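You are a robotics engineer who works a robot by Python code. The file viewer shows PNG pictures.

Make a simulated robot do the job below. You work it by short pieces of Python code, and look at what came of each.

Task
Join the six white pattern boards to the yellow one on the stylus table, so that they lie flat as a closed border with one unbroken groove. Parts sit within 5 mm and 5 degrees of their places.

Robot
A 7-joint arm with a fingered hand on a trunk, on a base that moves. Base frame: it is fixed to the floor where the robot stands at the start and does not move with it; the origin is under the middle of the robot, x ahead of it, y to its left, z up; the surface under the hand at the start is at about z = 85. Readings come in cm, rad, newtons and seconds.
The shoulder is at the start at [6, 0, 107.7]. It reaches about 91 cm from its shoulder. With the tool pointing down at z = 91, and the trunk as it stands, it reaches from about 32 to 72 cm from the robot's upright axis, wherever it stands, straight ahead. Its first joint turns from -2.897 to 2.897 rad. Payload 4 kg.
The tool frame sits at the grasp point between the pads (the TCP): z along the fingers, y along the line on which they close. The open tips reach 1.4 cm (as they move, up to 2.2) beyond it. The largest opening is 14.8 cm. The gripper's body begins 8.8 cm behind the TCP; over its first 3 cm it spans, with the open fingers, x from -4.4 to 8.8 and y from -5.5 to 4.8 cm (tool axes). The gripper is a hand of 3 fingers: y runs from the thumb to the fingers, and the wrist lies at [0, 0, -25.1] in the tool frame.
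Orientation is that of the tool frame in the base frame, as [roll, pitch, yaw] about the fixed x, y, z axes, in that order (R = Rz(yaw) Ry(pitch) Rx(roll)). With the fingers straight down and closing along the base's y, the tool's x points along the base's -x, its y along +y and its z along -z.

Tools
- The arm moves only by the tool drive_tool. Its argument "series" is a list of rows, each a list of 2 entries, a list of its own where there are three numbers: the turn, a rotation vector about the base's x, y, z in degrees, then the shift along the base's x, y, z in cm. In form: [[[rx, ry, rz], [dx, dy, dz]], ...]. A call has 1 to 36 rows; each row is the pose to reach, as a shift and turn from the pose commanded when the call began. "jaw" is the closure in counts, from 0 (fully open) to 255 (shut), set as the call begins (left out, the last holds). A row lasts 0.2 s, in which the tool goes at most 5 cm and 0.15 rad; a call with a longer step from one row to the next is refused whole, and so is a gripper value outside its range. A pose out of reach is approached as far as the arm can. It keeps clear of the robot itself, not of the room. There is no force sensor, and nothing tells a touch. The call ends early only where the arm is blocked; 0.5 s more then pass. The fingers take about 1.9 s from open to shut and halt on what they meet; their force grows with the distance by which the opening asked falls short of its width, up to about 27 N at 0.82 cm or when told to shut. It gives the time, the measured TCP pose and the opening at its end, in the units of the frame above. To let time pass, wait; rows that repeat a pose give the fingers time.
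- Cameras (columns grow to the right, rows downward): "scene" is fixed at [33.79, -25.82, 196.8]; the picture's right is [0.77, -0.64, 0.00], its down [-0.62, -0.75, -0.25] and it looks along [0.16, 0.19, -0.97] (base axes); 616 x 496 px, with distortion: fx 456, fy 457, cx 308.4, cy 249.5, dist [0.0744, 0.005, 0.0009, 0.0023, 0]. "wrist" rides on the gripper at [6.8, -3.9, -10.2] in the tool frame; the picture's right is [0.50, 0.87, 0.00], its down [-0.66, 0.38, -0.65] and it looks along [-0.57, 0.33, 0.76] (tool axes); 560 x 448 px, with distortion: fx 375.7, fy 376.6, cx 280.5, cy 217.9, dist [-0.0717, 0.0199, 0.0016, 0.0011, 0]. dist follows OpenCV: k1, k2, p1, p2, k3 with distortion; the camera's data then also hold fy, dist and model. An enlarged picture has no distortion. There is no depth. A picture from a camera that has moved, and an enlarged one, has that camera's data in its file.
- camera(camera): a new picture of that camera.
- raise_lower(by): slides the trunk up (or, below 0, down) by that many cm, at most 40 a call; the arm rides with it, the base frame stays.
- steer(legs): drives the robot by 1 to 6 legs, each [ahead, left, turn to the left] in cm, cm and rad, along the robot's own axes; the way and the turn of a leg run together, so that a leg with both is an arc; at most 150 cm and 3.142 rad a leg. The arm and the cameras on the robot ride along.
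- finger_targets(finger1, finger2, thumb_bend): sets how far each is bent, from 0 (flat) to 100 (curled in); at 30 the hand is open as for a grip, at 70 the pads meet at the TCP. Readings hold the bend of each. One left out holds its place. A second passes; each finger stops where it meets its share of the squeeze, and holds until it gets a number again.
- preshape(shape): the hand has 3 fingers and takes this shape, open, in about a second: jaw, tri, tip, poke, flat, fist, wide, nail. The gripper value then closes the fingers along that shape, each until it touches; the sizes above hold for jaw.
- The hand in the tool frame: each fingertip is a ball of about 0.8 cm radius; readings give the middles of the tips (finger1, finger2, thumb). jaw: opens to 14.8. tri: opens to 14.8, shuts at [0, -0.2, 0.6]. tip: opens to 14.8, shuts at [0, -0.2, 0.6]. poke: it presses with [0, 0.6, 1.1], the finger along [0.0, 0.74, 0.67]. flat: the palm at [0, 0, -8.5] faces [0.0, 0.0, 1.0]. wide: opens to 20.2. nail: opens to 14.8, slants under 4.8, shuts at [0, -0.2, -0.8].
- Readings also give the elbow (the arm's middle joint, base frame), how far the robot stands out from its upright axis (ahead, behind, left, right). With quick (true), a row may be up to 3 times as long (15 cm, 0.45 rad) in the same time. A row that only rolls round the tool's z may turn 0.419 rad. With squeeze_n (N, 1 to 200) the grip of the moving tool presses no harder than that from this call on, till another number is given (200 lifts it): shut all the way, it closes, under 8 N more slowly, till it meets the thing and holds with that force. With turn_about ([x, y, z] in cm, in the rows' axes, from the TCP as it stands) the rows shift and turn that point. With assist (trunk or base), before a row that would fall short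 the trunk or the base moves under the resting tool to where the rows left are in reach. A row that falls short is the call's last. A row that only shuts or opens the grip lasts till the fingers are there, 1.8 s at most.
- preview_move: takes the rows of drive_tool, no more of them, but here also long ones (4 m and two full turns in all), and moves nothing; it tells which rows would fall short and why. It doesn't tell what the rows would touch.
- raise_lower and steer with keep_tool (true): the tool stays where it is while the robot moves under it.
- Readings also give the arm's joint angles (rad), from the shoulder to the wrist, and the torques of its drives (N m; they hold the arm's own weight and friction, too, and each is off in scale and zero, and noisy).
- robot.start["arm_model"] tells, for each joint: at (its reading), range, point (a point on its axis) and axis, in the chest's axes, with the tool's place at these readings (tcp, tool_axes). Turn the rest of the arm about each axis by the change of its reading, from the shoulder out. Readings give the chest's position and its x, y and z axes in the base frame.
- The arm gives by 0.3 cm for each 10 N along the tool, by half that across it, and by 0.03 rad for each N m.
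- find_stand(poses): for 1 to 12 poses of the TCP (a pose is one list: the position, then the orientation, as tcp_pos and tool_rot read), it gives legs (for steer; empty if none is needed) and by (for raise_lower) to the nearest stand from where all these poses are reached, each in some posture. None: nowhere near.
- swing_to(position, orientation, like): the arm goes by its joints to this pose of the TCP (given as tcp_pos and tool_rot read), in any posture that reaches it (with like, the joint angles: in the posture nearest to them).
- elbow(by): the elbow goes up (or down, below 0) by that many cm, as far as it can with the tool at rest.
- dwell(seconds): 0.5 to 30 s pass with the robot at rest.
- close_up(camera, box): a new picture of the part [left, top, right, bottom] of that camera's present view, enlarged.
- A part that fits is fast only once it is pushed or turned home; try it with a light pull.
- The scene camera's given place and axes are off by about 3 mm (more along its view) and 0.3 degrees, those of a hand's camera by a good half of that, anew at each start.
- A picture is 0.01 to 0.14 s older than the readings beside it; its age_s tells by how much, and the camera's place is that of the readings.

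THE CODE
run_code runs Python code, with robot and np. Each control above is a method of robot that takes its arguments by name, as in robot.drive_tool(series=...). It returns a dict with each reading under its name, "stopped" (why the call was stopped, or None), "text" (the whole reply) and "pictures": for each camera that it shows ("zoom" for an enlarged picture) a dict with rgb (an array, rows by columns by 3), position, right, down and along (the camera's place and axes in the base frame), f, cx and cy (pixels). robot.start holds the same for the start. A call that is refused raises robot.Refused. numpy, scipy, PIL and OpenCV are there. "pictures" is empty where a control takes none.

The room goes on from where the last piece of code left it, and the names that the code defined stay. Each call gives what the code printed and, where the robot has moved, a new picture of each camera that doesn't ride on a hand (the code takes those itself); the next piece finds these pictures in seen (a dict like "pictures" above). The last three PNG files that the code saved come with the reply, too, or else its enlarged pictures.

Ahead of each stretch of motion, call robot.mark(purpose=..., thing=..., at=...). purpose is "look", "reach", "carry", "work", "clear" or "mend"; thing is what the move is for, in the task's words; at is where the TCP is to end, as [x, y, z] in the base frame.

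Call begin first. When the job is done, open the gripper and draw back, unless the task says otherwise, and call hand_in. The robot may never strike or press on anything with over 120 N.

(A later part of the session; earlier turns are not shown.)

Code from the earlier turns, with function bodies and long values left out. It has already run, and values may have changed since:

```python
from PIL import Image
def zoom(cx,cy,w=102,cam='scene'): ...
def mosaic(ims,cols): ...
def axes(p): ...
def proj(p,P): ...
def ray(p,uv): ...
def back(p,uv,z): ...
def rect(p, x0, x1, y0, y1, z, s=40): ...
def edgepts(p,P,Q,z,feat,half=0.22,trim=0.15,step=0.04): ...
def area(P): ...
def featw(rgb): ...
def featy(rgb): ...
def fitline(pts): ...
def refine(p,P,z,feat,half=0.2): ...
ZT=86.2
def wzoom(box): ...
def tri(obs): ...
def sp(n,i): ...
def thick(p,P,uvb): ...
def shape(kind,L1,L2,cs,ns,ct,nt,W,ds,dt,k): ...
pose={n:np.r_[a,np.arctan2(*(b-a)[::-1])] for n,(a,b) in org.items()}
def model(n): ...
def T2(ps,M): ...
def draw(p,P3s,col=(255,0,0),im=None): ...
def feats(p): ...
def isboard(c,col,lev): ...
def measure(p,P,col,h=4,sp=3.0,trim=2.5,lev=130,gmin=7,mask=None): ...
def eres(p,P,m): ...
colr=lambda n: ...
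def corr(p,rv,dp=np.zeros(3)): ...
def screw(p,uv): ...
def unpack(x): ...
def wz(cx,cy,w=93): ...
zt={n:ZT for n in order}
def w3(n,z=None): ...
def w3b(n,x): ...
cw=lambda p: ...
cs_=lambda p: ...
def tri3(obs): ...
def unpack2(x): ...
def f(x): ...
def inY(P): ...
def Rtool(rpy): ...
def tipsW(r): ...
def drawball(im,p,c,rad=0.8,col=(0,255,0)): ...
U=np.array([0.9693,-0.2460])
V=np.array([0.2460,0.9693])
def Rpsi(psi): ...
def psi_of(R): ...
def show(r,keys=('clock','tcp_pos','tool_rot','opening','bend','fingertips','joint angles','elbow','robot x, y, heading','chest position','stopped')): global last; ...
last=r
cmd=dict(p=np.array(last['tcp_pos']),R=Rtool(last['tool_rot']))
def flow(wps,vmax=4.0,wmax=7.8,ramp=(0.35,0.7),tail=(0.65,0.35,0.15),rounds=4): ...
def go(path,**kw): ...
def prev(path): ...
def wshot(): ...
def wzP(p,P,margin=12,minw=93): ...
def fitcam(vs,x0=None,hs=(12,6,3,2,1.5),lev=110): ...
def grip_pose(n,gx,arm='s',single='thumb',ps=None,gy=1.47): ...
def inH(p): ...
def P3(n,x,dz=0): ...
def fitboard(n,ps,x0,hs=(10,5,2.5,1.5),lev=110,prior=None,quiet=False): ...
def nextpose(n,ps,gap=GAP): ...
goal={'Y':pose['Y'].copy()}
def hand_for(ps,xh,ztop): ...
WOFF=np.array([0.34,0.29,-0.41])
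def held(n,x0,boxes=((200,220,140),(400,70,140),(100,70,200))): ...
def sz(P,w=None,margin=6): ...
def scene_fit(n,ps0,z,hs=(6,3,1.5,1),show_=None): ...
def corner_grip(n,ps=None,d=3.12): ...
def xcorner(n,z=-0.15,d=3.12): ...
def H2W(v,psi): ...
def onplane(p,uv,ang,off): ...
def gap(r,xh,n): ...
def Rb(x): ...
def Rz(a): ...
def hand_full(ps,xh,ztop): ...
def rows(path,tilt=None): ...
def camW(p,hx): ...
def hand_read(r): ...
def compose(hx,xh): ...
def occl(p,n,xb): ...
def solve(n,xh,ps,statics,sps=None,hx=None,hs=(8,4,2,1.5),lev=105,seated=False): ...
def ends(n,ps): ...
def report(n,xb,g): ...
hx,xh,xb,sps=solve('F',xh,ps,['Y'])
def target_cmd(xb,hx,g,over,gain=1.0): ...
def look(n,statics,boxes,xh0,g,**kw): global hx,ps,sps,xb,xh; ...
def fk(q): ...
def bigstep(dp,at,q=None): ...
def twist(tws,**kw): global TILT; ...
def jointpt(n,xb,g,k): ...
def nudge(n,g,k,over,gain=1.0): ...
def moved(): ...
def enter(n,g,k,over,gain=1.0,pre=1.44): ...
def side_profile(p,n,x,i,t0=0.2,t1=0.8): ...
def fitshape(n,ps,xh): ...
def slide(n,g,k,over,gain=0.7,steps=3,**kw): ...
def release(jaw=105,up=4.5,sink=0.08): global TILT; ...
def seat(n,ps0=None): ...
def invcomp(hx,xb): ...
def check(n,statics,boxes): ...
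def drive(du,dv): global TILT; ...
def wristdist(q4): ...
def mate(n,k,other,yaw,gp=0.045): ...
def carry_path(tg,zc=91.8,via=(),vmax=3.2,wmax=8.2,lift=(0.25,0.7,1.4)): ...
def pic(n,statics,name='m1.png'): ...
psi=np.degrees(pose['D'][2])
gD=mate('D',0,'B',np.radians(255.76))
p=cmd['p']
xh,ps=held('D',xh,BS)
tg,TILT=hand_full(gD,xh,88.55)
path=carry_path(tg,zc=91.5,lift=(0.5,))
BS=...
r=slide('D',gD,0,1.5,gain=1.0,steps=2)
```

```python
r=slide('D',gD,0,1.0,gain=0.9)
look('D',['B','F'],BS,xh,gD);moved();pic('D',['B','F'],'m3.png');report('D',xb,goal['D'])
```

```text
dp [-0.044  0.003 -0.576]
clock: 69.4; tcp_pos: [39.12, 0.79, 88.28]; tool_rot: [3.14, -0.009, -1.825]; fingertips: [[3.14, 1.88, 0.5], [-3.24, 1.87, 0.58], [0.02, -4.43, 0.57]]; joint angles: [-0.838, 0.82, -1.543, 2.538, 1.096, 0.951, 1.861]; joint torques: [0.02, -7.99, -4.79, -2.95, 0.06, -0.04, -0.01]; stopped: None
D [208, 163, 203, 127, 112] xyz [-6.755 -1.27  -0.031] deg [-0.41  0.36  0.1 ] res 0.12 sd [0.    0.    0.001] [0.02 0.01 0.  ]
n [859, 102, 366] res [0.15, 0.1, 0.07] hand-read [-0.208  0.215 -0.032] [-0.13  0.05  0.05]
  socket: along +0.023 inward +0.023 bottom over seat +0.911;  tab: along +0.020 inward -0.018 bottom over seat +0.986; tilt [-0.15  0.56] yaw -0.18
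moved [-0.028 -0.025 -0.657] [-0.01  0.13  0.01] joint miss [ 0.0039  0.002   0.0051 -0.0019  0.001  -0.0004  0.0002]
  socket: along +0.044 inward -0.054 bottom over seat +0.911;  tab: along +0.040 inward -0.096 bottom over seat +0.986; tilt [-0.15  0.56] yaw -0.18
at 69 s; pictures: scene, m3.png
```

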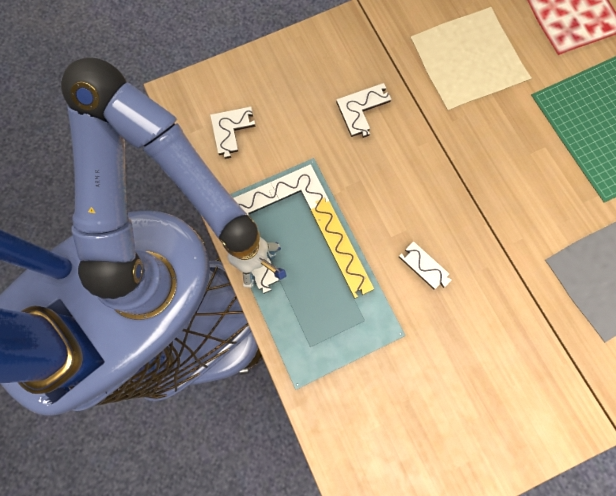

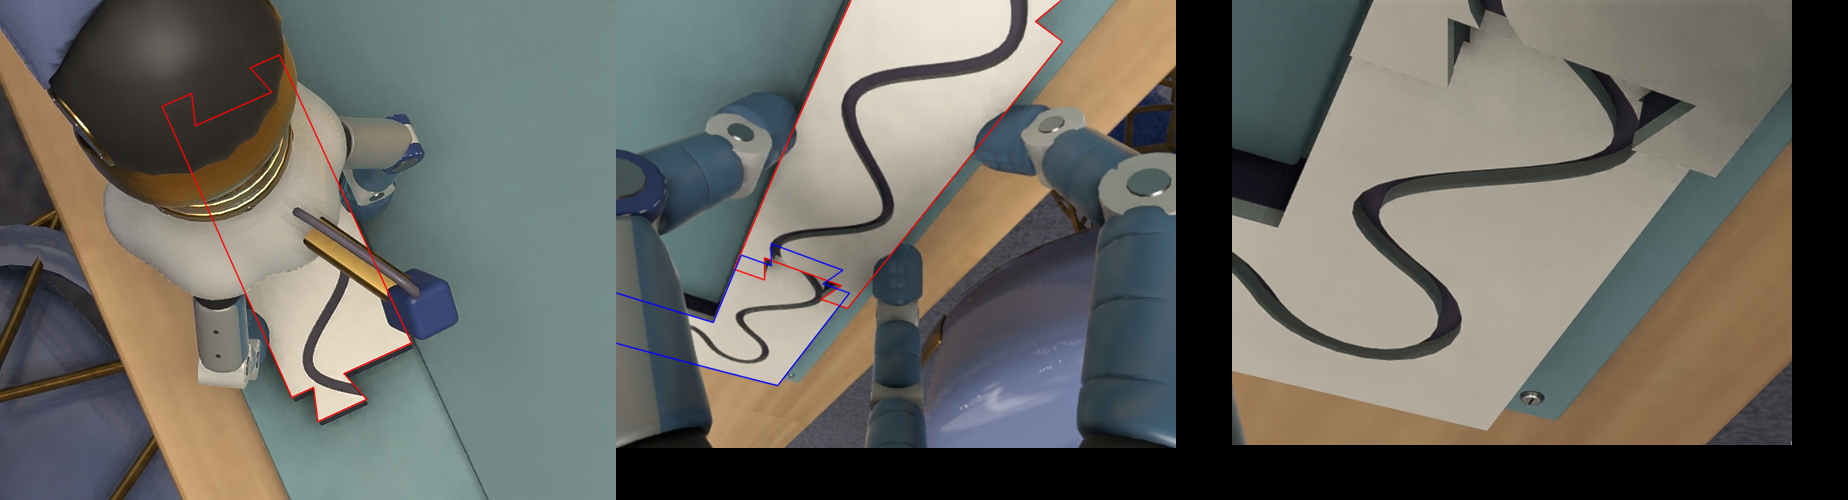

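```python
r=slide('D',goal['D'],0,0.05,gain=0.8,steps=4)
look('D',['B','F'],BS,xh,goal['D']);moved();print((P3('D',xb)[:,2]-zt['Y']).round(2));pic('D',['B','F'],'m1.png')
```

```text
dp [ 0.051  0.023 -0.861]
clock: 70.5; tcp_pos: [39.1, 0.83, 87.48]; tool_rot: [3.14, -0.011, -1.823]; fingertips: [[3.14, 1.88, 0.5], [-3.24, 1.87, 0.58], [0.02, -4.43, 0.57]]; joint angles: [-0.817, 0.826, -1.504, 2.541, 1.127, 0.932, 1.843]; joint torques: [-0.06, -8.26, -4.71, -2.83, 0.08, -0.06, 0.0]; stopped: None
D [200, 165, 203, 125, 77] xyz [-6.755 -1.273 -0.024] deg [-0.16  0.41  0.13] res 0.17 sd [0.    0.    0.001] [0.05 0.01 0.  ]
n [799, 99, 339] res [0.18, 0.13, 0.31] hand-read [-0.147  0.175 -0.005] [-0.09 -0.06  0.02]
  socket: along +0.031 inward -0.023 bottom over seat +0.145;  tab: along +0.029 inward -0.038 bottom over seat +0.219; tilt [-0.19  0.44] yaw -0.07
moved [ 0.042 -0.    -0.773] [-0.08 -0.09  0.09] joint miss [-0.0033 -0.0015 -0.0049  0.001  -0.002  -0.0003 -0.0011]
[0.16 0.23 0.22 0.23 0.22 0.21 0.19 0.12 0.13 0.14 0.16 0.15]
at 71 s; pictures: scene, m1.png
```

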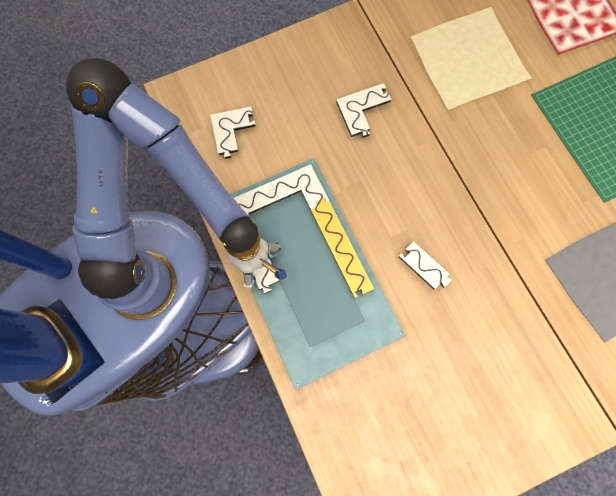

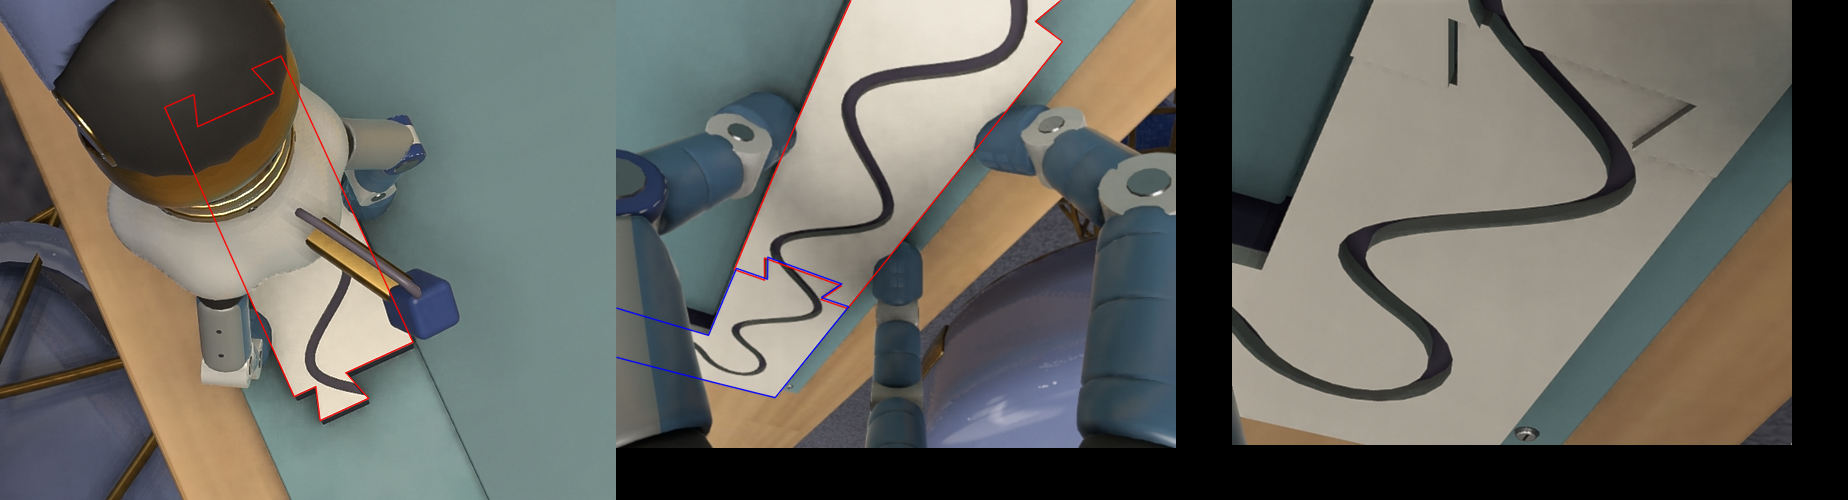

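```python
r=release(jaw=95,sink=0.13)
p,xs=seat('D',xb[[0,1,5]])
check('D',['B','F'],((215,190,110),(280,60,240),(180,270,170)))
print(wristdist(last['joint angles'][3]))
zc=cs_(zoom(200,250,102))
Image.fromarray(mosaic([p['rgb'],ps[0]['rgb'],ps[1]['rgb'],zc['rgb']],2)).save('m2.png')
```

```text
clock: 72.4; tcp_pos: [39.09, 1.02, 91.89]; tool_rot: [-3.141, -0.011, -1.825]; opening: 9.29; bend: [45.0, 45.0, 45.0]; fingertips: [[4.64, 2.68, 0.61], [-4.63, 2.71, 0.64], [0.04, -5.54, 0.61]]; joint angles: [-0.941, 0.81, -1.71, 2.506, 0.965, 1.042, 1.941]; elbow: [32.75, 29.94, 131.07]; robot x, y, heading: [10.04, 12.44, 0.001]; chest position: [9.78, 12.57, 107.69]; stopped: None
err [-0.11  0.08 -0.04] [ 0.08  0.06 -0.14]
D [137] xyz [39.772  8.156 86.802] deg [   0.      0.   -104.25] res 0.04 sd [0.005 0.002 0.   ] [0.   0.   0.03]
  socket: along +0.011 inward +0.014 bottom over seat +0.000;  tab: along +0.011 inward +0.012 bottom over seat +0.000; tilt [0. 0.] yaw -0.01
D [173, 283, 319, 130] xyz [-6.732 -1.232 -4.628] deg [-0.03  0.79  0.28] res 0.13 sd [0.002 0.001 0.003] [0.02 0.02 0.01]
n [903, 139, 719] res [0.16, 0.11, 0.25] hand-read [-0.139  0.071  0.031] [0.04 0.19 0.11]
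  socket: along +0.006 inward -0.009 bottom over seat +0.002;  tab: along +0.008 inward +0.010 bottom over seat -0.021; tilt [0.16 0.17] yaw 0.08
top over Y [ 0.01 -0.01 -0.02 -0.02 -0.03 -0.02 -0.03 -0.01 -0.   -0.01  0.01  0.01]
27.586101679084347
at 72 s; pictures: scene, m2.png
```

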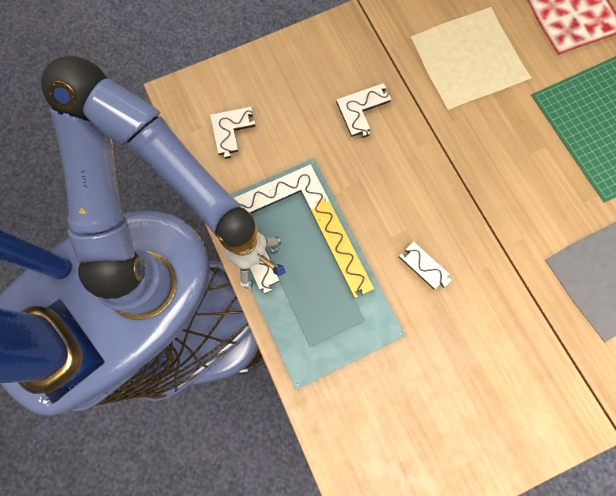

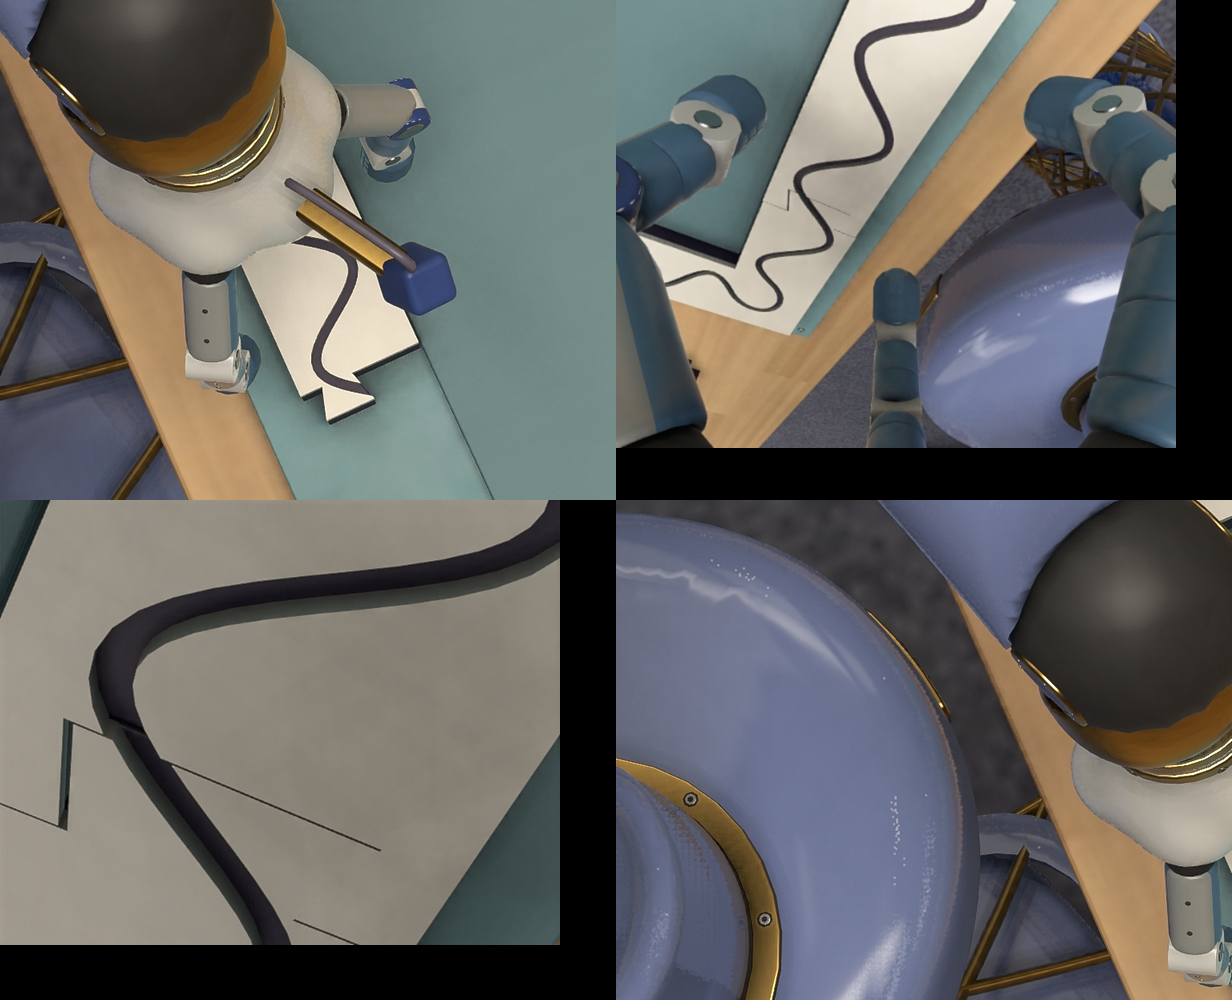

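```python
sil=np.array([(870,612),(915,665),(948,712),(966,770),(977,830),(980,880)])-[616,500]
um={zz:(back(zc,sil,zz)[:,:2]@U).max().round(2) for zz in (79,82,85,90)};print(um,(back(zc,np.array([(946,582),(1152,998)])-[616,500],84.85)[:,:2]@U).round(2))
xs,p=scene_fit('C',pose['C'],ZT);pose['C']=xs[[0,1,5]].copy()
c,psi=corner_grip('C');c=c-WOFF[:2];print(c,psi,c@U,c@V)
if um[85]<28.9:
    robot.mark(purpose='reach',thing='white corner pattern board',at=[round(c[0],2),round(c[1],2),86.72])
    r=drive(0.75,22.5)
```

```text
{79: np.float64(28.0), 82: np.float64(28.28), 85: np.float64(28.57), 90: np.float64(29.04)} [30.61 31.52]
C [373] xyz [97.693 18.622 86.2  ] deg [ -0.    -0.   161.24] res 0.03 sd [0.001 0.002 0.   ] [0.   0.   0.01]
[86.2086724  18.82256224] 86.2351356345508 78.93171584398632 39.452042992675885
clock: 74.2; tcp_pos: [45.28, 22.43, 91.96]; tool_rot: [-3.141, -0.011, -1.825]; opening: 9.29; bend: [45.0, 45.0, 45.0]; fingertips: [[4.64, 2.68, 0.61], [-4.63, 2.71, 0.64], [0.04, -5.54, 0.61]]; joint angles: [-0.942, 0.81, -1.712, 2.505, 0.963, 1.044, 1.943]; elbow: [39.1, 51.95, 131.11]; robot x, y, heading: [15.99, 34.07, 0.003]; chest position: [16.01, 34.12, 107.63]; stopped: None
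shoulder u,v 12.94 38.48 heading -0.0011
at 74 s; pictures: scene, 346_zoom.png
```

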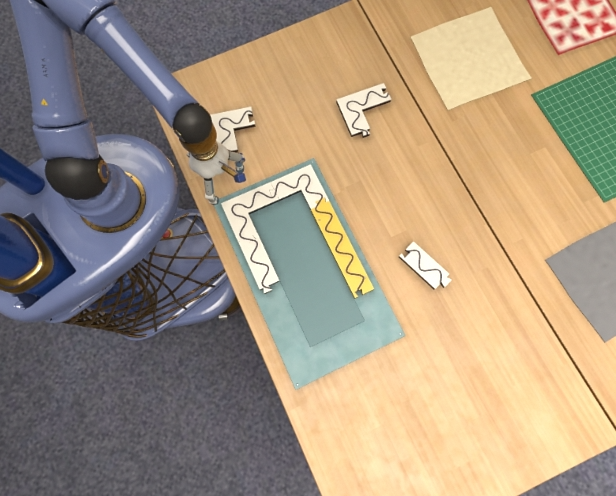

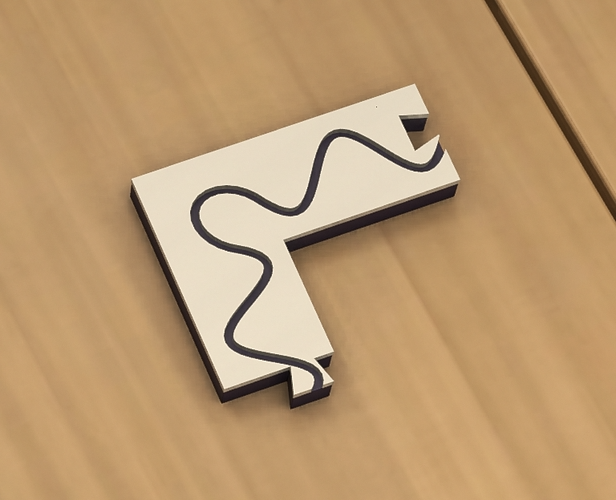

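```python
for n in 'FBD':
    xs,p=scene_fit(n,pose[n],zt['Y'],hs=(4,2,1.5,1));pose[n]=xs[[0,1,5]].copy();report(n,xs,goal[n])
TILT=np.eye(3)
cg=c-0.2*U+[0.08,0.05]
path=flow([[*(cg-3.0*U),91.0,psi-8],[*(cg-0.35*U),89.6,psi],[*(cg-0.25*U),88.3,psi],[*cg,86.7,psi]],vmax=3,wmax=8.2,rounds=3,tail=(0.6,0.4,0.25,0.12));print(np.c_[path.round(2),((path[:,:2]-cg)@U).round(2)][-8:]);prev(path)
```

```text
F [356] xyz [64.317  1.988 86.802] deg [-0.   -0.   76.09] res 0.07 sd [0.002 0.002 0.   ] [0.   0.   0.02]
  socket: along -0.001 inward -0.056 bottom over seat -0.000;  tab: along -0.013 inward +0.059 bottom over seat -0.000; tilt [-0. -0.] yaw 0.33
B [398] xyz [55.893 15.541 86.802] deg [ -0.     0.   165.66] res 0.05 sd [0.002 0.002 0.   ] [0.   0.   0.01]
  socket: along +0.017 inward +0.030 bottom over seat -0.000;  tab: along +0.011 inward -0.033 bottom over seat +0.000; tilt [-0.  0.] yaw -0.1
D [308] xyz [39.77   8.154 86.802] deg [  -0.      0.   -104.24] res 0.04 sd [0.002 0.002 0.   ] [0.   0.   0.01]
  socket: along +0.013 inward +0.012 bottom over seat -0.000;  tab: along +0.013 inward +0.013 bottom over seat +0.000; tilt [-0.  0.] yaw 0.0
[[79.21 19.88 90.92 58.41 -6.91]
 [80.94 19.73 90.8  66.54 -5.19]
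 [82.7  19.56 90.64 74.66 -3.44]
 [84.64 19.29 90.21 82.76 -1.5 ]
 [85.8  19.   88.97 86.24 -0.3 ]
 [85.93 18.96 87.79 86.24 -0.17]
 [86.04 18.94 87.05 86.24 -0.06]
 [86.09 18.92 86.7  86.24  0.  ]]
28 would fall short: row 24, 25, 26, 27, 28 (row 24: joint 7 at its end (1 is at the shoulder); short by 1.1 cm and 2.74 rad; another posture of the arm reaches the last pose; with assist the robot looks for a place from which the rows are in reach)
fingertips at the last pose, as now bent (base frame): [[89.0, 23.4, 86.1], [88.4, 14.0, 86.1], [80.5, 19.3, 86.1]]
at 74 s; pictures: scene, 349_zoom.png, 350_zoom.png, 351_zoom.png
```

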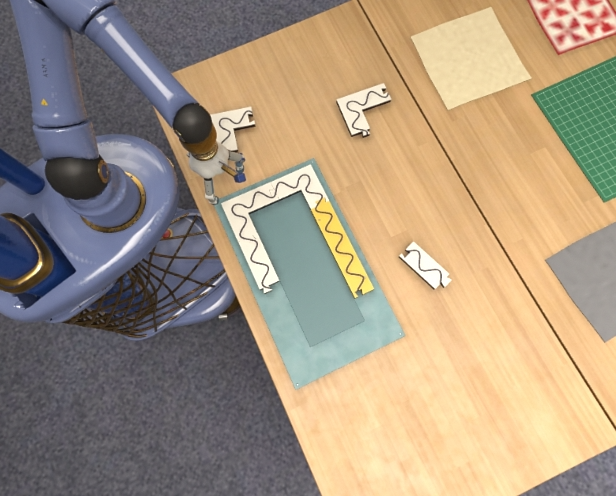

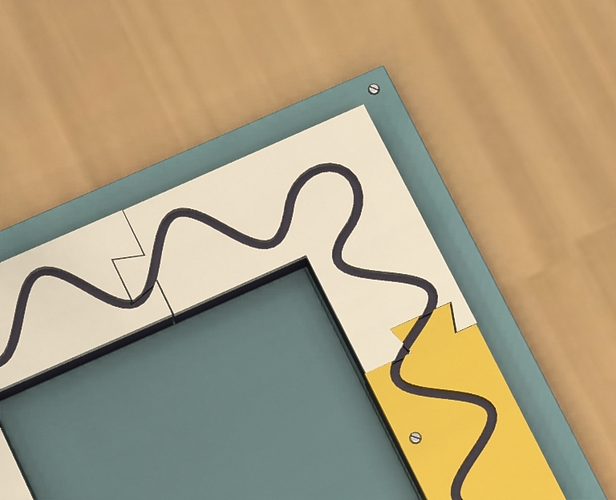

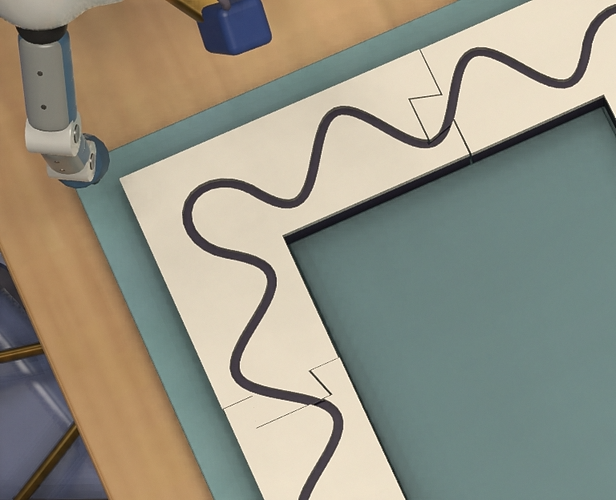

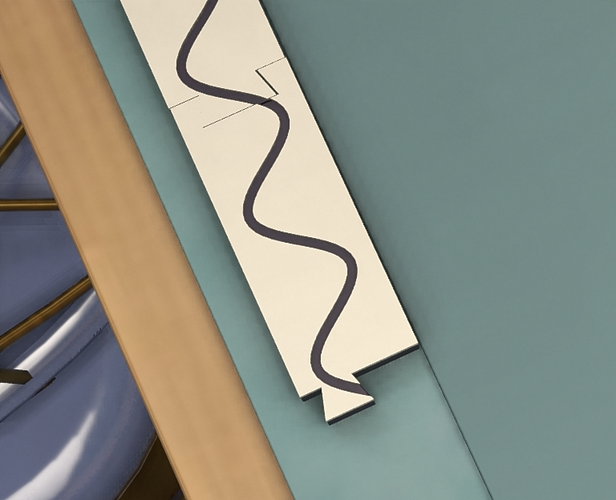

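```python
_rows=rows
def rows(path,tilt=None):
    R=_rows(path);prevv=np.zeros(3)
    for row in R:
        v=np.array(row[0]);nrm=np.linalg.norm(v)
        if nrm>1e-6:
            alt=v*(nrm-360)/nrm
            if np.linalg.norm(alt-prevv)<np.linalg.norm(v-prevv): v=alt
        row[0]=v.round(4).tolist();prevv=v
    return R
print([r_[0] for r_ in rows(path)][-7:]);prev(path)
```

```text
[[0.1896, 1.2039, 171.0353], [0.1286, 1.2253, 179.1607], [0.0553, 1.2439, 187.2604], [0.0146, 1.2257, 190.733], [0.006, 1.1811, 190.7333], [0.006, 1.1811, 190.7333], [0.006, 1.1811, 190.7333]]
28 every row is in reach
fingertips at the last pose, as now bent (base frame): [[89.0, 23.4, 86.1], [88.4, 14.0, 86.1], [80.5, 19.3, 86.1]]
at 74 s; pictures: scene
```

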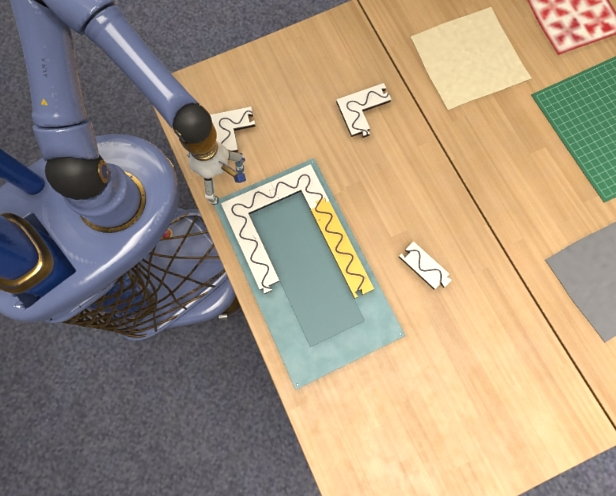

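```python
r=go(path)
BC=((140,270,150),(440,290,150),(280,110,260))
xh,ps=held('C',xcorner('C',-0.1)+[-0.17,-0.1,0,0,0,0],BC);print(xcorner('C'));gap(r,xh,'C')
Image.fromarray(draw(inH(ps[0]),[P3('C',xh)])).save('w.png')
```

```text
clock: 80.2; tcp_pos: [86.07, 18.91, 86.77]; tool_rot: [-3.141, 0.001, 1.507]; opening: 9.29; bend: [45.0, 45.0, 45.0]; fingertips: [[4.64, 2.68, 0.61], [-4.63, 2.71, 0.64], [0.04, -5.54, 0.61]]; joint angles: [0.099, 1.309, -0.586, 0.482, 0.569, 1.426, -0.298]; elbow: [55.08, 28.62, 113.16]; robot x, y, heading: [15.97, 34.04, 0.003]; chest position: [15.91, 34.05, 107.71]; stopped: None
err [-0.02 -0.01  0.07] [-0.05  0.04  0.11]
C [352, 306, 333, 231] xyz [  0.088 -11.241  -0.12 ] deg [-0.05 -0.05 74.92] res 0.13 sd [0.001 0.    0.001] [0.   0.01 0.  ]
[  0.24180445 -11.15232782  -0.15         0.           0.           1.30899694]
  tip to edge, tip above top: [(2.17, -0.49), (1.55, -0.51), (2.36, -0.48)]
at 80 s; pictures: scene, w.png
```

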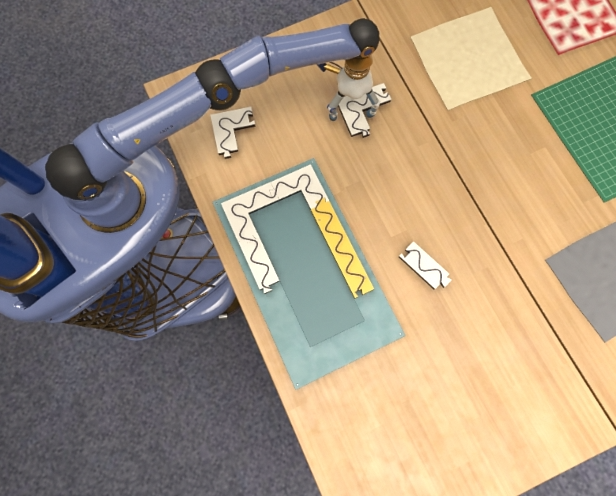

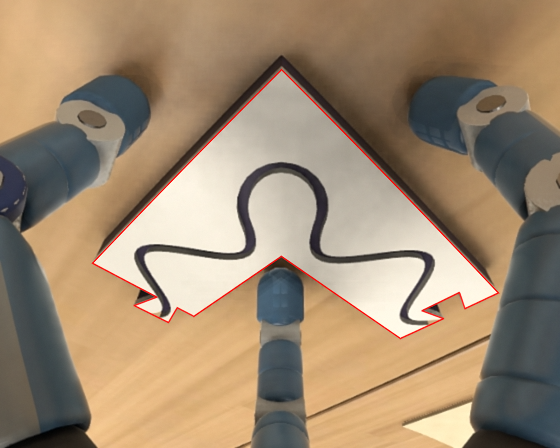

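```python
d=H2W(xh[:2]-xcorner('C')[:2]-[0.09,0.07],psi)*0.9;print(d)
q=np.r_[cmd['p'][:2]+d,cmd['p'][2]-0.03,psi]
r=go(np.array([q]*5),jaw=158,squeeze_n=8)
xh,ps=held('C',xcorner('C',-0.05)+[0.08,0.07,0,0,0,0],BC);gap(r,xh,'C')
Image.fromarray(draw(inH(ps[0]),[P3('C',xh)])).save('w2.png')
```

```text
[ 0.128417   -0.22871181]
clock: 81.2; tcp_pos: [86.07, 18.73, 86.64]; tool_rot: [-3.141, 0.001, 1.507]; opening: 6.16; bend: [54.0, 54.0, 53.0]; fingertips: [[3.32, 1.92, 0.55], [-3.33, 1.92, 0.61], [-0.08, -3.84, 0.5]]; joint angles: [0.112, 1.325, -0.585, 0.447, 0.569, 1.44, -0.291]; elbow: [54.68, 28.15, 112.91]; robot x, y, heading: [15.97, 34.04, 0.003]; chest position: [15.93, 34.04, 107.7]; stopped: None
err [-0.15  0.04 -0.03] [-0.05  0.04  0.11]
C [299, 307, 266, 180] xyz [  0.306 -11.063  -0.037] deg [ 0.03 -0.16 75.08] res 0.12 sd [0.001 0.    0.001] [0.   0.01 0.  ]
  tip to edge, tip above top: [(0.56, -0.53), (0.65, -0.57), (0.47, -0.47)]
at 81 s; pictures: scene, w2.png
```

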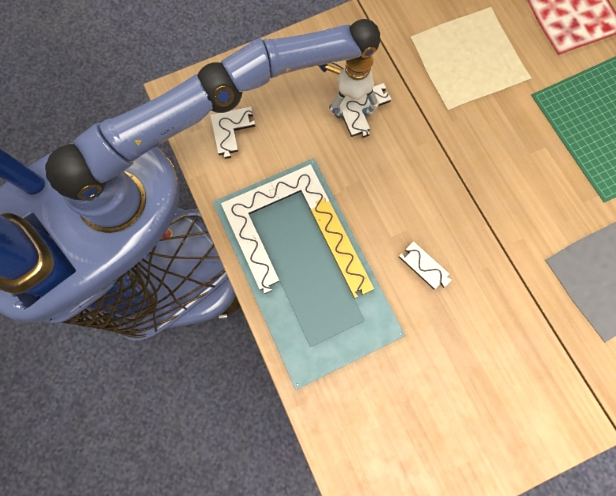

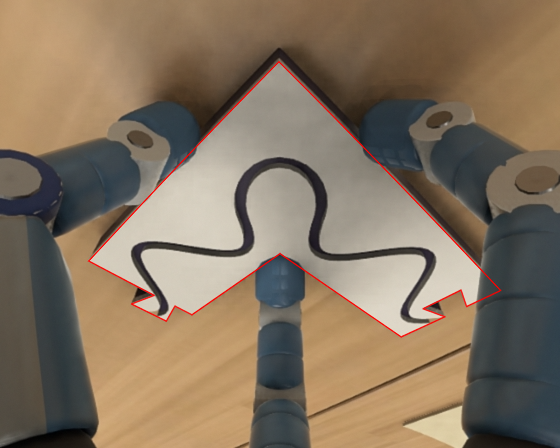

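```python
gC=mate('C',1,'Y',np.radians(-14.24));print(gC,goal['C'])
tg,TILT=hand_full(gC,xh,88.5);print(tg)
DU,DV=-1.3,-35.0
mid=tg.copy();mid[:2]-=DU*U+DV*V;mid[2]=91.3
robot.mark(purpose='carry',thing='white corner pattern board',at=[round(tg[0],2),round(tg[1],2),87.2])
p=cmd['p'].copy();p0=cmd['psi']
a=np.array([[*(p[:2]-U*du),p[2]+dz,p0] for du,dz in((0.02,0.25),(0.12,0.7),(0.4,1.4))])
cmd['p']=a[-1][:3].copy();b=flow([[*(p[:2]-2.5*U),91.3,p0-10],mid],vmax=3,wmax=8.2,ramp=(0.45,0.8),tail=(0.7,0.35));cmd['p']=p
path=np.vstack([a,b]);print(path.round(1)[:8]);prev(path)
if 'every row' in robot.preview_move(series=rows(path))['text']:
    r=go(path)
    xh,ps=held('C',xh,BC);gap(r,xh,'C')
    Image.fromarray(draw(inH(ps[0]),[P3('C',xh)])).save('w.png')
```

```text
[ 41.94401561 -29.70653749  -0.24853489] [ 41.96444914 -29.67088737   6.03466101]
[ 52.66251576 -29.55859616  88.94281906 -89.31521482]
[[86.2 18.7 86.9 86.2]
 [86.1 18.7 87.4 86.2]
 [85.8 18.8 88.1 86.2]
 [85.2 19.  89.1 82.9]
 [84.1 18.8 90.1 76.6]
 [83.  18.3 90.6 68.7]
 [81.9 17.7 90.8 60.8]
 [80.9 17.  91.  52.9]]
27 every row is in reach
fingertips at the last pose, as now bent (base frame): [[60.6, 0.7, 90.8], [60.5, 7.3, 90.7], [66.2, 4.1, 90.7]]
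clock: 87.0; tcp_pos: [62.47, 4.01, 91.23]; tool_rot: [3.139, 0.004, -1.564]; opening: 6.13; bend: [54.0, 53.0, 53.0]; fingertips: [[3.22, 1.9, 0.58], [-3.36, 1.91, 0.58], [0.02, -3.72, 0.5]]; joint angles: [-0.091, 0.99, -1.194, 1.604, 0.965, 1.243, 1.841]; elbow: [51.02, 33.22, 125.15]; robot x, y, heading: [15.97, 34.04, 0.003]; chest position: [15.98, 33.94, 107.69]; stopped: None
err [-0.06 -0.04 -0.07] [ 0.07  0.12 -0.29]
C [202, 308, 205, 196] xyz [  0.22  -11.143  -0.28 ] deg [ 1.13 -0.56 74.85] res 0.13 sd [0.001 0.    0.001] [0.01 0.01 0.  ]
  tip to edge, tip above top: [(0.48, -0.51), (0.63, -0.45), (0.47, -0.51)]
at 87 s; pictures: scene, w.png
```

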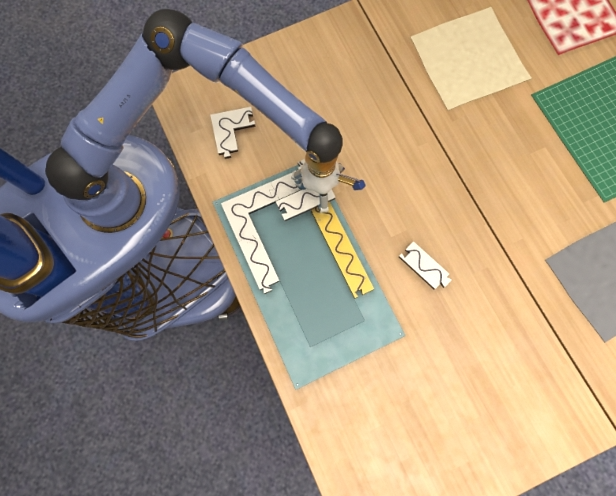

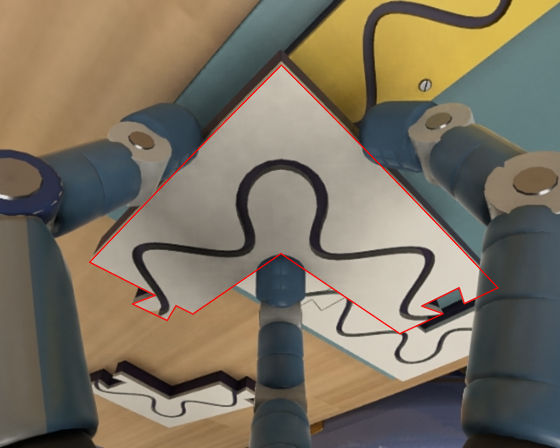

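```python
r=drive(DU,DV)
BC=((140,270,150),(440,290,150),(280,110,260),(140,250,110))
look('C',['Y','F','B','D'],BC,xh,gC,hs=(12,8,4,2,1.5));gap(r,xh,'C');pic('C',['Y','F','B','D'],'m3.png')
```

```text
clock: 90.0; tcp_pos: [52.72, -29.4, 91.24]; tool_rot: [3.14, 0.004, -1.56]; opening: 6.08; bend: [54.0, 53.0, 53.0]; fingertips: [[3.22, 1.9, 0.58], [-3.36, 1.91, 0.58], [-0.03, -3.82, 0.51]]; joint angles: [-0.093, 0.99, -1.194, 1.602, 0.963, 1.243, 1.841]; elbow: [41.04, -0.21, 124.68]; robot x, y, heading: [6.13, 0.63, -0.002]; chest position: [6.14, 0.32, 107.6]; stopped: None
shoulder u,v 11.69 3.31 heading 0.0019 
C [243, 306, 263, 196, 250] xyz [  0.188 -11.137  -0.235] deg [ 0.87 -0.6  74.73] res 0.12 sd [0.001 0.    0.001] [0.   0.01 0.  ]
n [1259, 232, 261] res [0.12, 0.07, 0.07] hand-read [-0.083  0.075  0.104] [-0.04  0.16  0.04]
  socket: along -0.155 inward +0.310 bottom over seat +3.945;  tab: along +0.248 inward +0.093 bottom over seat +4.021; tilt [-0.4  -0.62] yaw -0.37
  tip to edge, tip above top: [(0.49, -0.52), (0.63, -0.45), (0.54, -0.5)]
at 90 s; pictures: scene, m3.png
```

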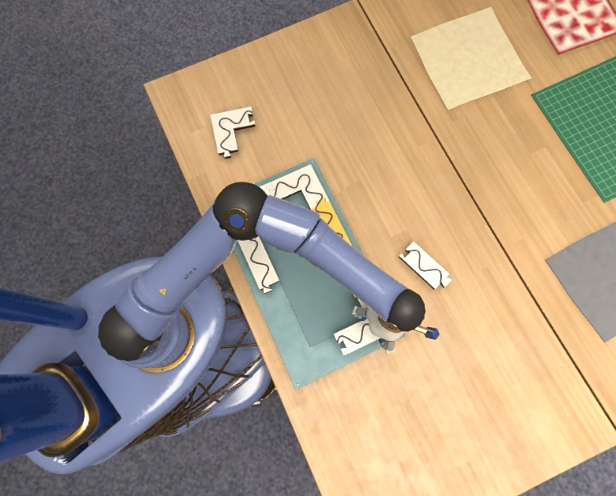

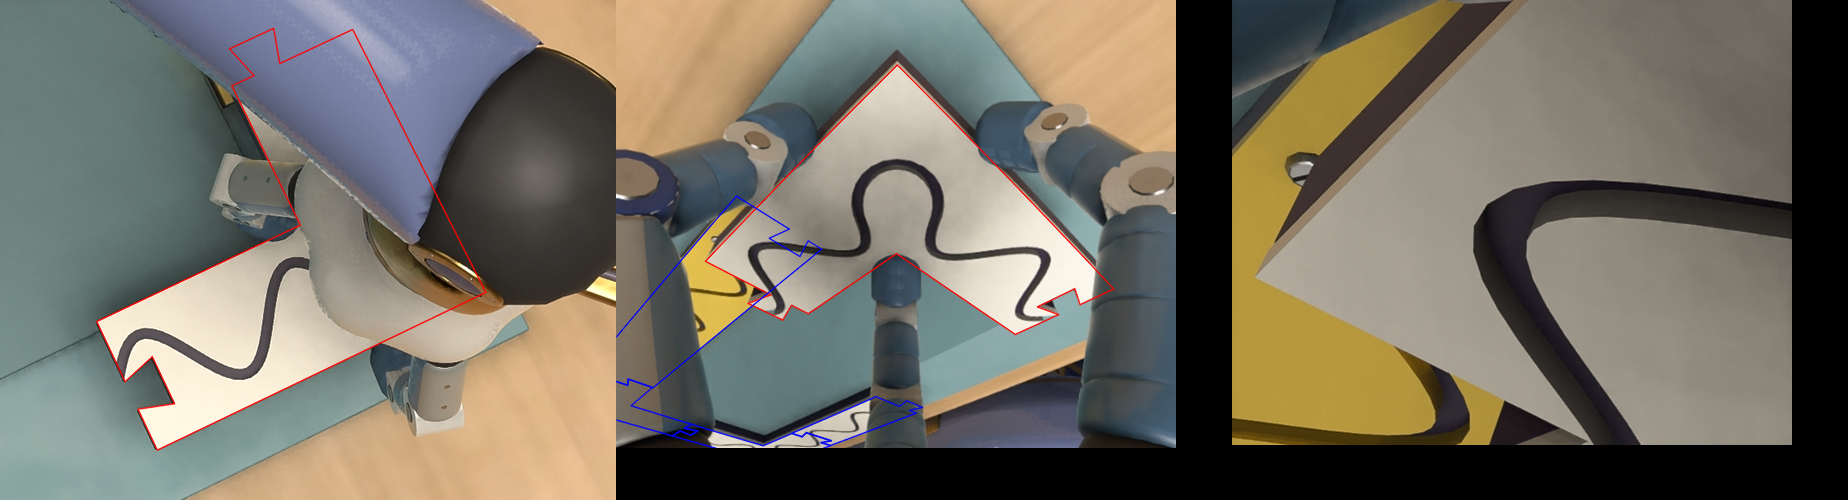

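```python
tg,TILT=target_cmd(xb,hx,gC,1.56);c0=np.r_[cmd['p'],cmd['psi']];print(tg-c0)
r=go(np.array([c0+(tg-c0)*s for s in (0.25,0.65,0.9,1)]))
BC=((140,270,150),(440,290,150),(280,110,260),(200,400,250),(150,300,130))
look('C',['Y','F','B','D'],BC,xh,gC);pic('C',['Y','F','B','D'],'m1.png')
```

```text
[ 0.10084565 -0.28374844 -2.50336592  0.3743824 ]
clock: 91.3; tcp_pos: [52.79, -29.46, 88.87]; tool_rot: [3.131, 0.009, -1.553]; opening: 6.08; bend: [54.0, 53.0, 53.0]; fingertips: [[3.22, 1.9, 0.58], [-3.36, 1.91, 0.58], [-0.03, -3.82, 0.51]]; joint angles: [-0.066, 1.028, -1.152, 1.597, 0.988, 1.211, 1.824]; elbow: [41.85, -0.76, 123.96]; robot x, y, heading: [6.13, 0.66, -0.002]; chest position: [6.16, 0.37, 107.6]; stopped: None
err [-0.09  0.22  0.07] [-0.06 -0.03 -0.2 ]
C [250, 306, 263, 196, 168, 281] xyz [  0.19  -11.134  -0.234] deg [ 0.87 -0.62 74.73] res 0.11 sd [0.001 0.    0.001] [0.   0.01 0.  ]
n [1463, 233, 357] res [0.11, 0.09, 0.12] hand-read [-0.017 -0.079 -0.034] [-0.05 -0.03  0.16]
  socket: along +0.030 inward +0.047 bottom over seat +1.502;  tab: along +0.073 inward -0.004 bottom over seat +1.544; tilt [-0.14 -0.3 ] yaw 0.16
at 91 s; pictures: scene, m1.png
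```

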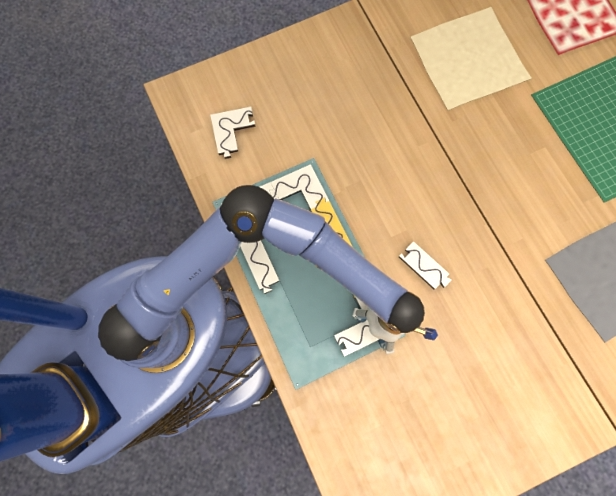

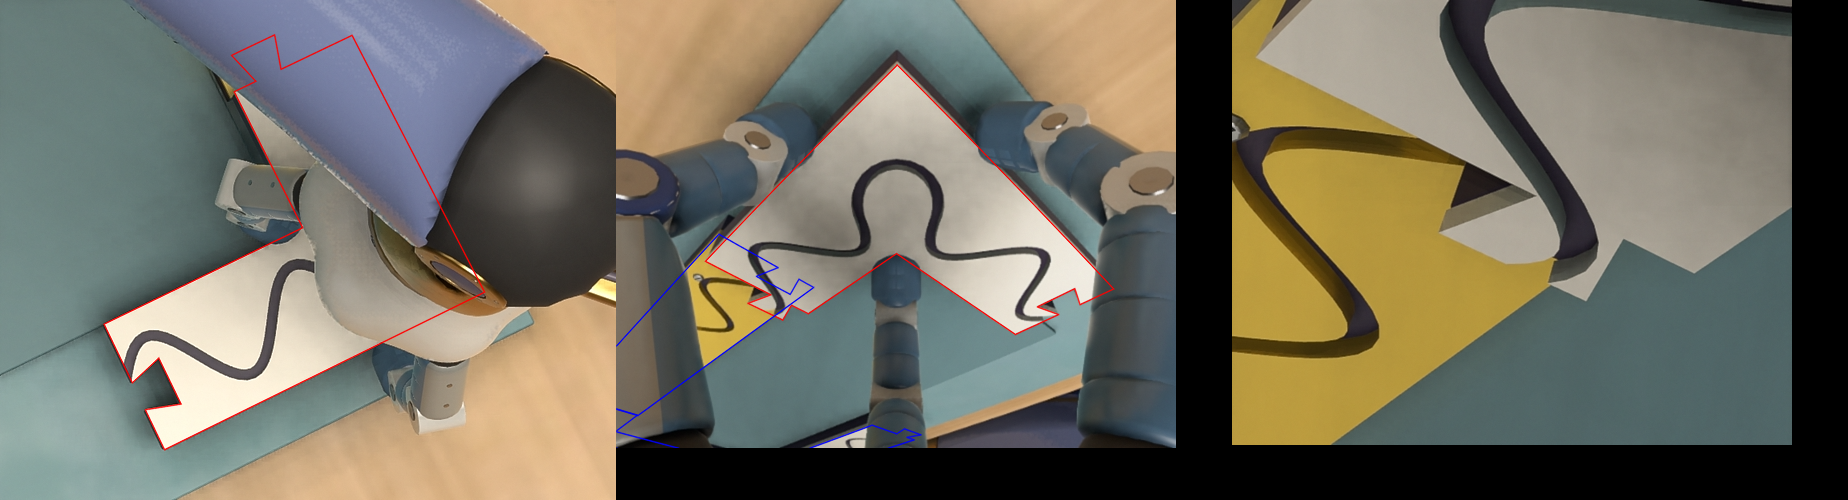

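```python
r=slide('C',gC,1,1.0,gain=1.0,steps=5)
look('C',['Y','F','B','D'],BC,xh,gC);moved();pic('C',['Y','F','B','D'],'m2.png')
```

```text
dp [-0.022 -0.07  -0.544]
clock: 92.6; tcp_pos: [52.89, -29.74, 88.34]; tool_rot: [3.131, 0.009, -1.553]; fingertips: [[3.22, 1.9, 0.58], [-3.36, 1.91, 0.58], [-0.03, -3.82, 0.51]]; joint angles: [-0.059, 1.033, -1.143, 1.597, 0.993, 1.203, 1.82]; joint torques: [0.39, -15.8, -6.58, -3.93, 0.03, 0.0, 0.0]; stopped: None
C [253, 306, 263, 195, 171, 281] xyz [  0.19  -11.134  -0.235] deg [ 0.87 -0.63 74.73] res 0.12 sd [0.001 0.    0.001] [0.   0.01 0.  ]
n [1470, 231, 357] res [0.12, 0.08, 0.13] hand-read [-0.133  0.102  0.016] [-0.02 -0.05  0.15]
  socket: along +0.039 inward -0.050 bottom over seat +1.018;  tab: along -0.026 inward -0.014 bottom over seat +1.068; tilt [-0.13 -0.32] yaw 0.15
moved [-0.016 -0.099 -0.48 ] [ 0.02 -0.03 -0.01] joint miss [ 0.0009 -0.0008 -0.0005 -0.0012 -0.0005  0.0015  0.0002]
at 93 s; pictures: scene, m2.png
```

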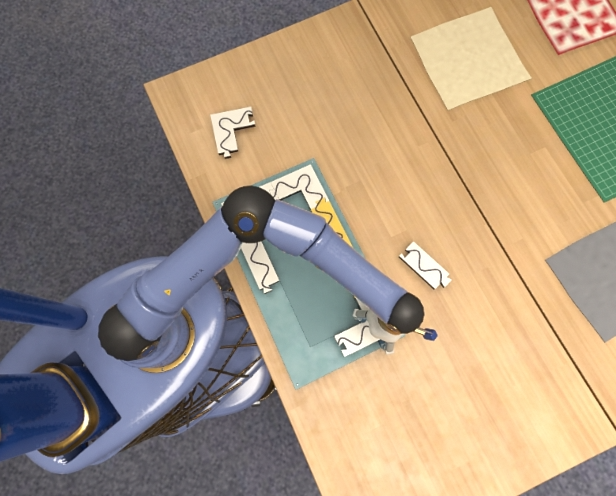

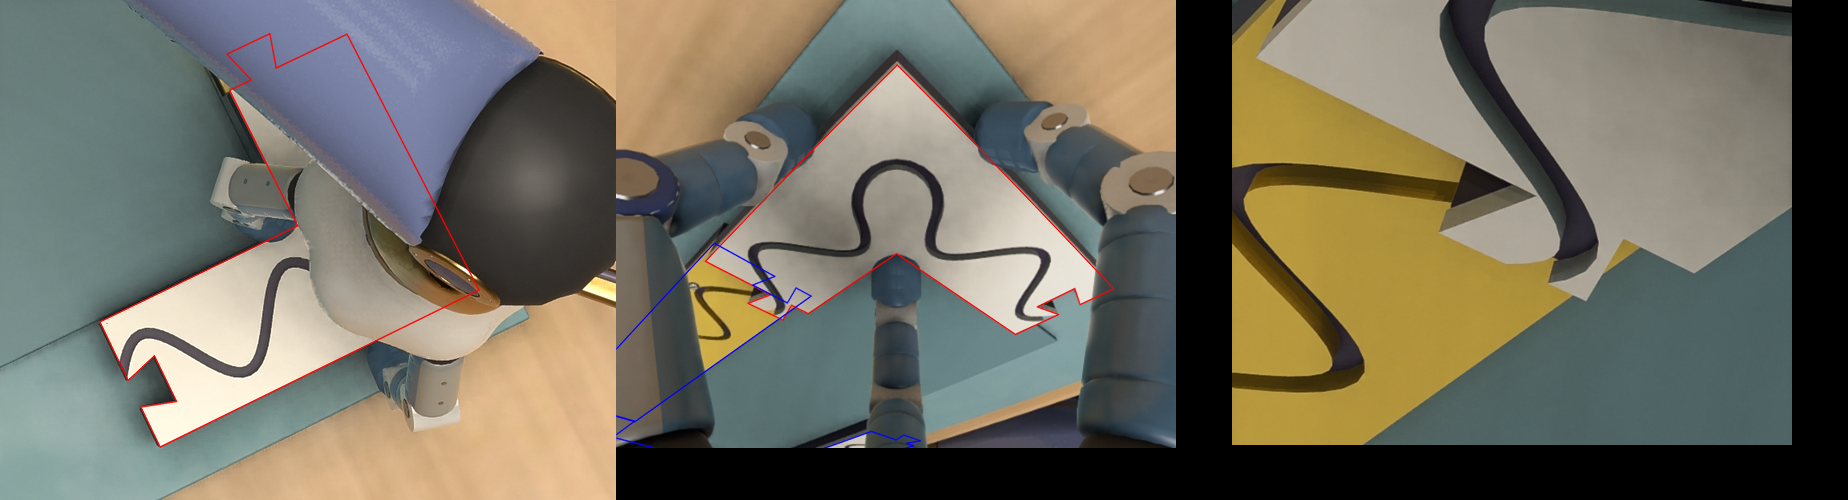

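```python
r=slide('C',gC,1,0.08,gain=0.8,steps=4)
look('C',['Y','F','B','D'],BC,xh,goal['C']);moved();print((P3('C',xb)[:,2]-zt['Y']).round(2));pic('C',['Y','F','B','D'],'m3.png')
```

```text
dp [-0.006  0.023 -0.988]
clock: 94.3; tcp_pos: [52.84, -29.64, 87.29]; tool_rot: [3.131, 0.011, -1.553]; fingertips: [[3.22, 1.9, 0.58], [-3.29, 1.93, 0.51], [-0.03, -3.82, 0.51]]; joint angles: [-0.052, 1.047, -1.127, 1.604, 1.005, 1.185, 1.813]; joint torques: [0.97, -15.15, -6.31, -3.79, -0.18, -0.02, 0.01]; stopped: None
C [273, 309, 265, 197, 168, 285] xyz [  0.186 -11.118  -0.152] deg [ 0.5  -0.14 74.66] res 0.13 sd [0.001 0.    0.001] [0.   0.01 0.  ]
n [1506, 231, 324] res [0.13, 0.07, 0.16] hand-read [-0.144  0.002  0.027] [-0.15  0.02  0.18]
  socket: along -0.025 inward -0.094 bottom over seat +0.082;  tab: along -0.078 inward +0.041 bottom over seat +0.098; tilt [0.35 0.13] yaw 0.1
moved [-0.06  -0.    -1.039] [-0.01  0.07  0.03] joint miss [ 0.0006  0.0009  0.0003  0.0005 -0.0003 -0.0005 -0.0012]
[0.07 0.02 0.08 0.09 0.1  0.11 0.1  0.1  0.07 0.1  0.09 0.08 0.07 0.08]
at 94 s; pictures: scene, m3.png
```

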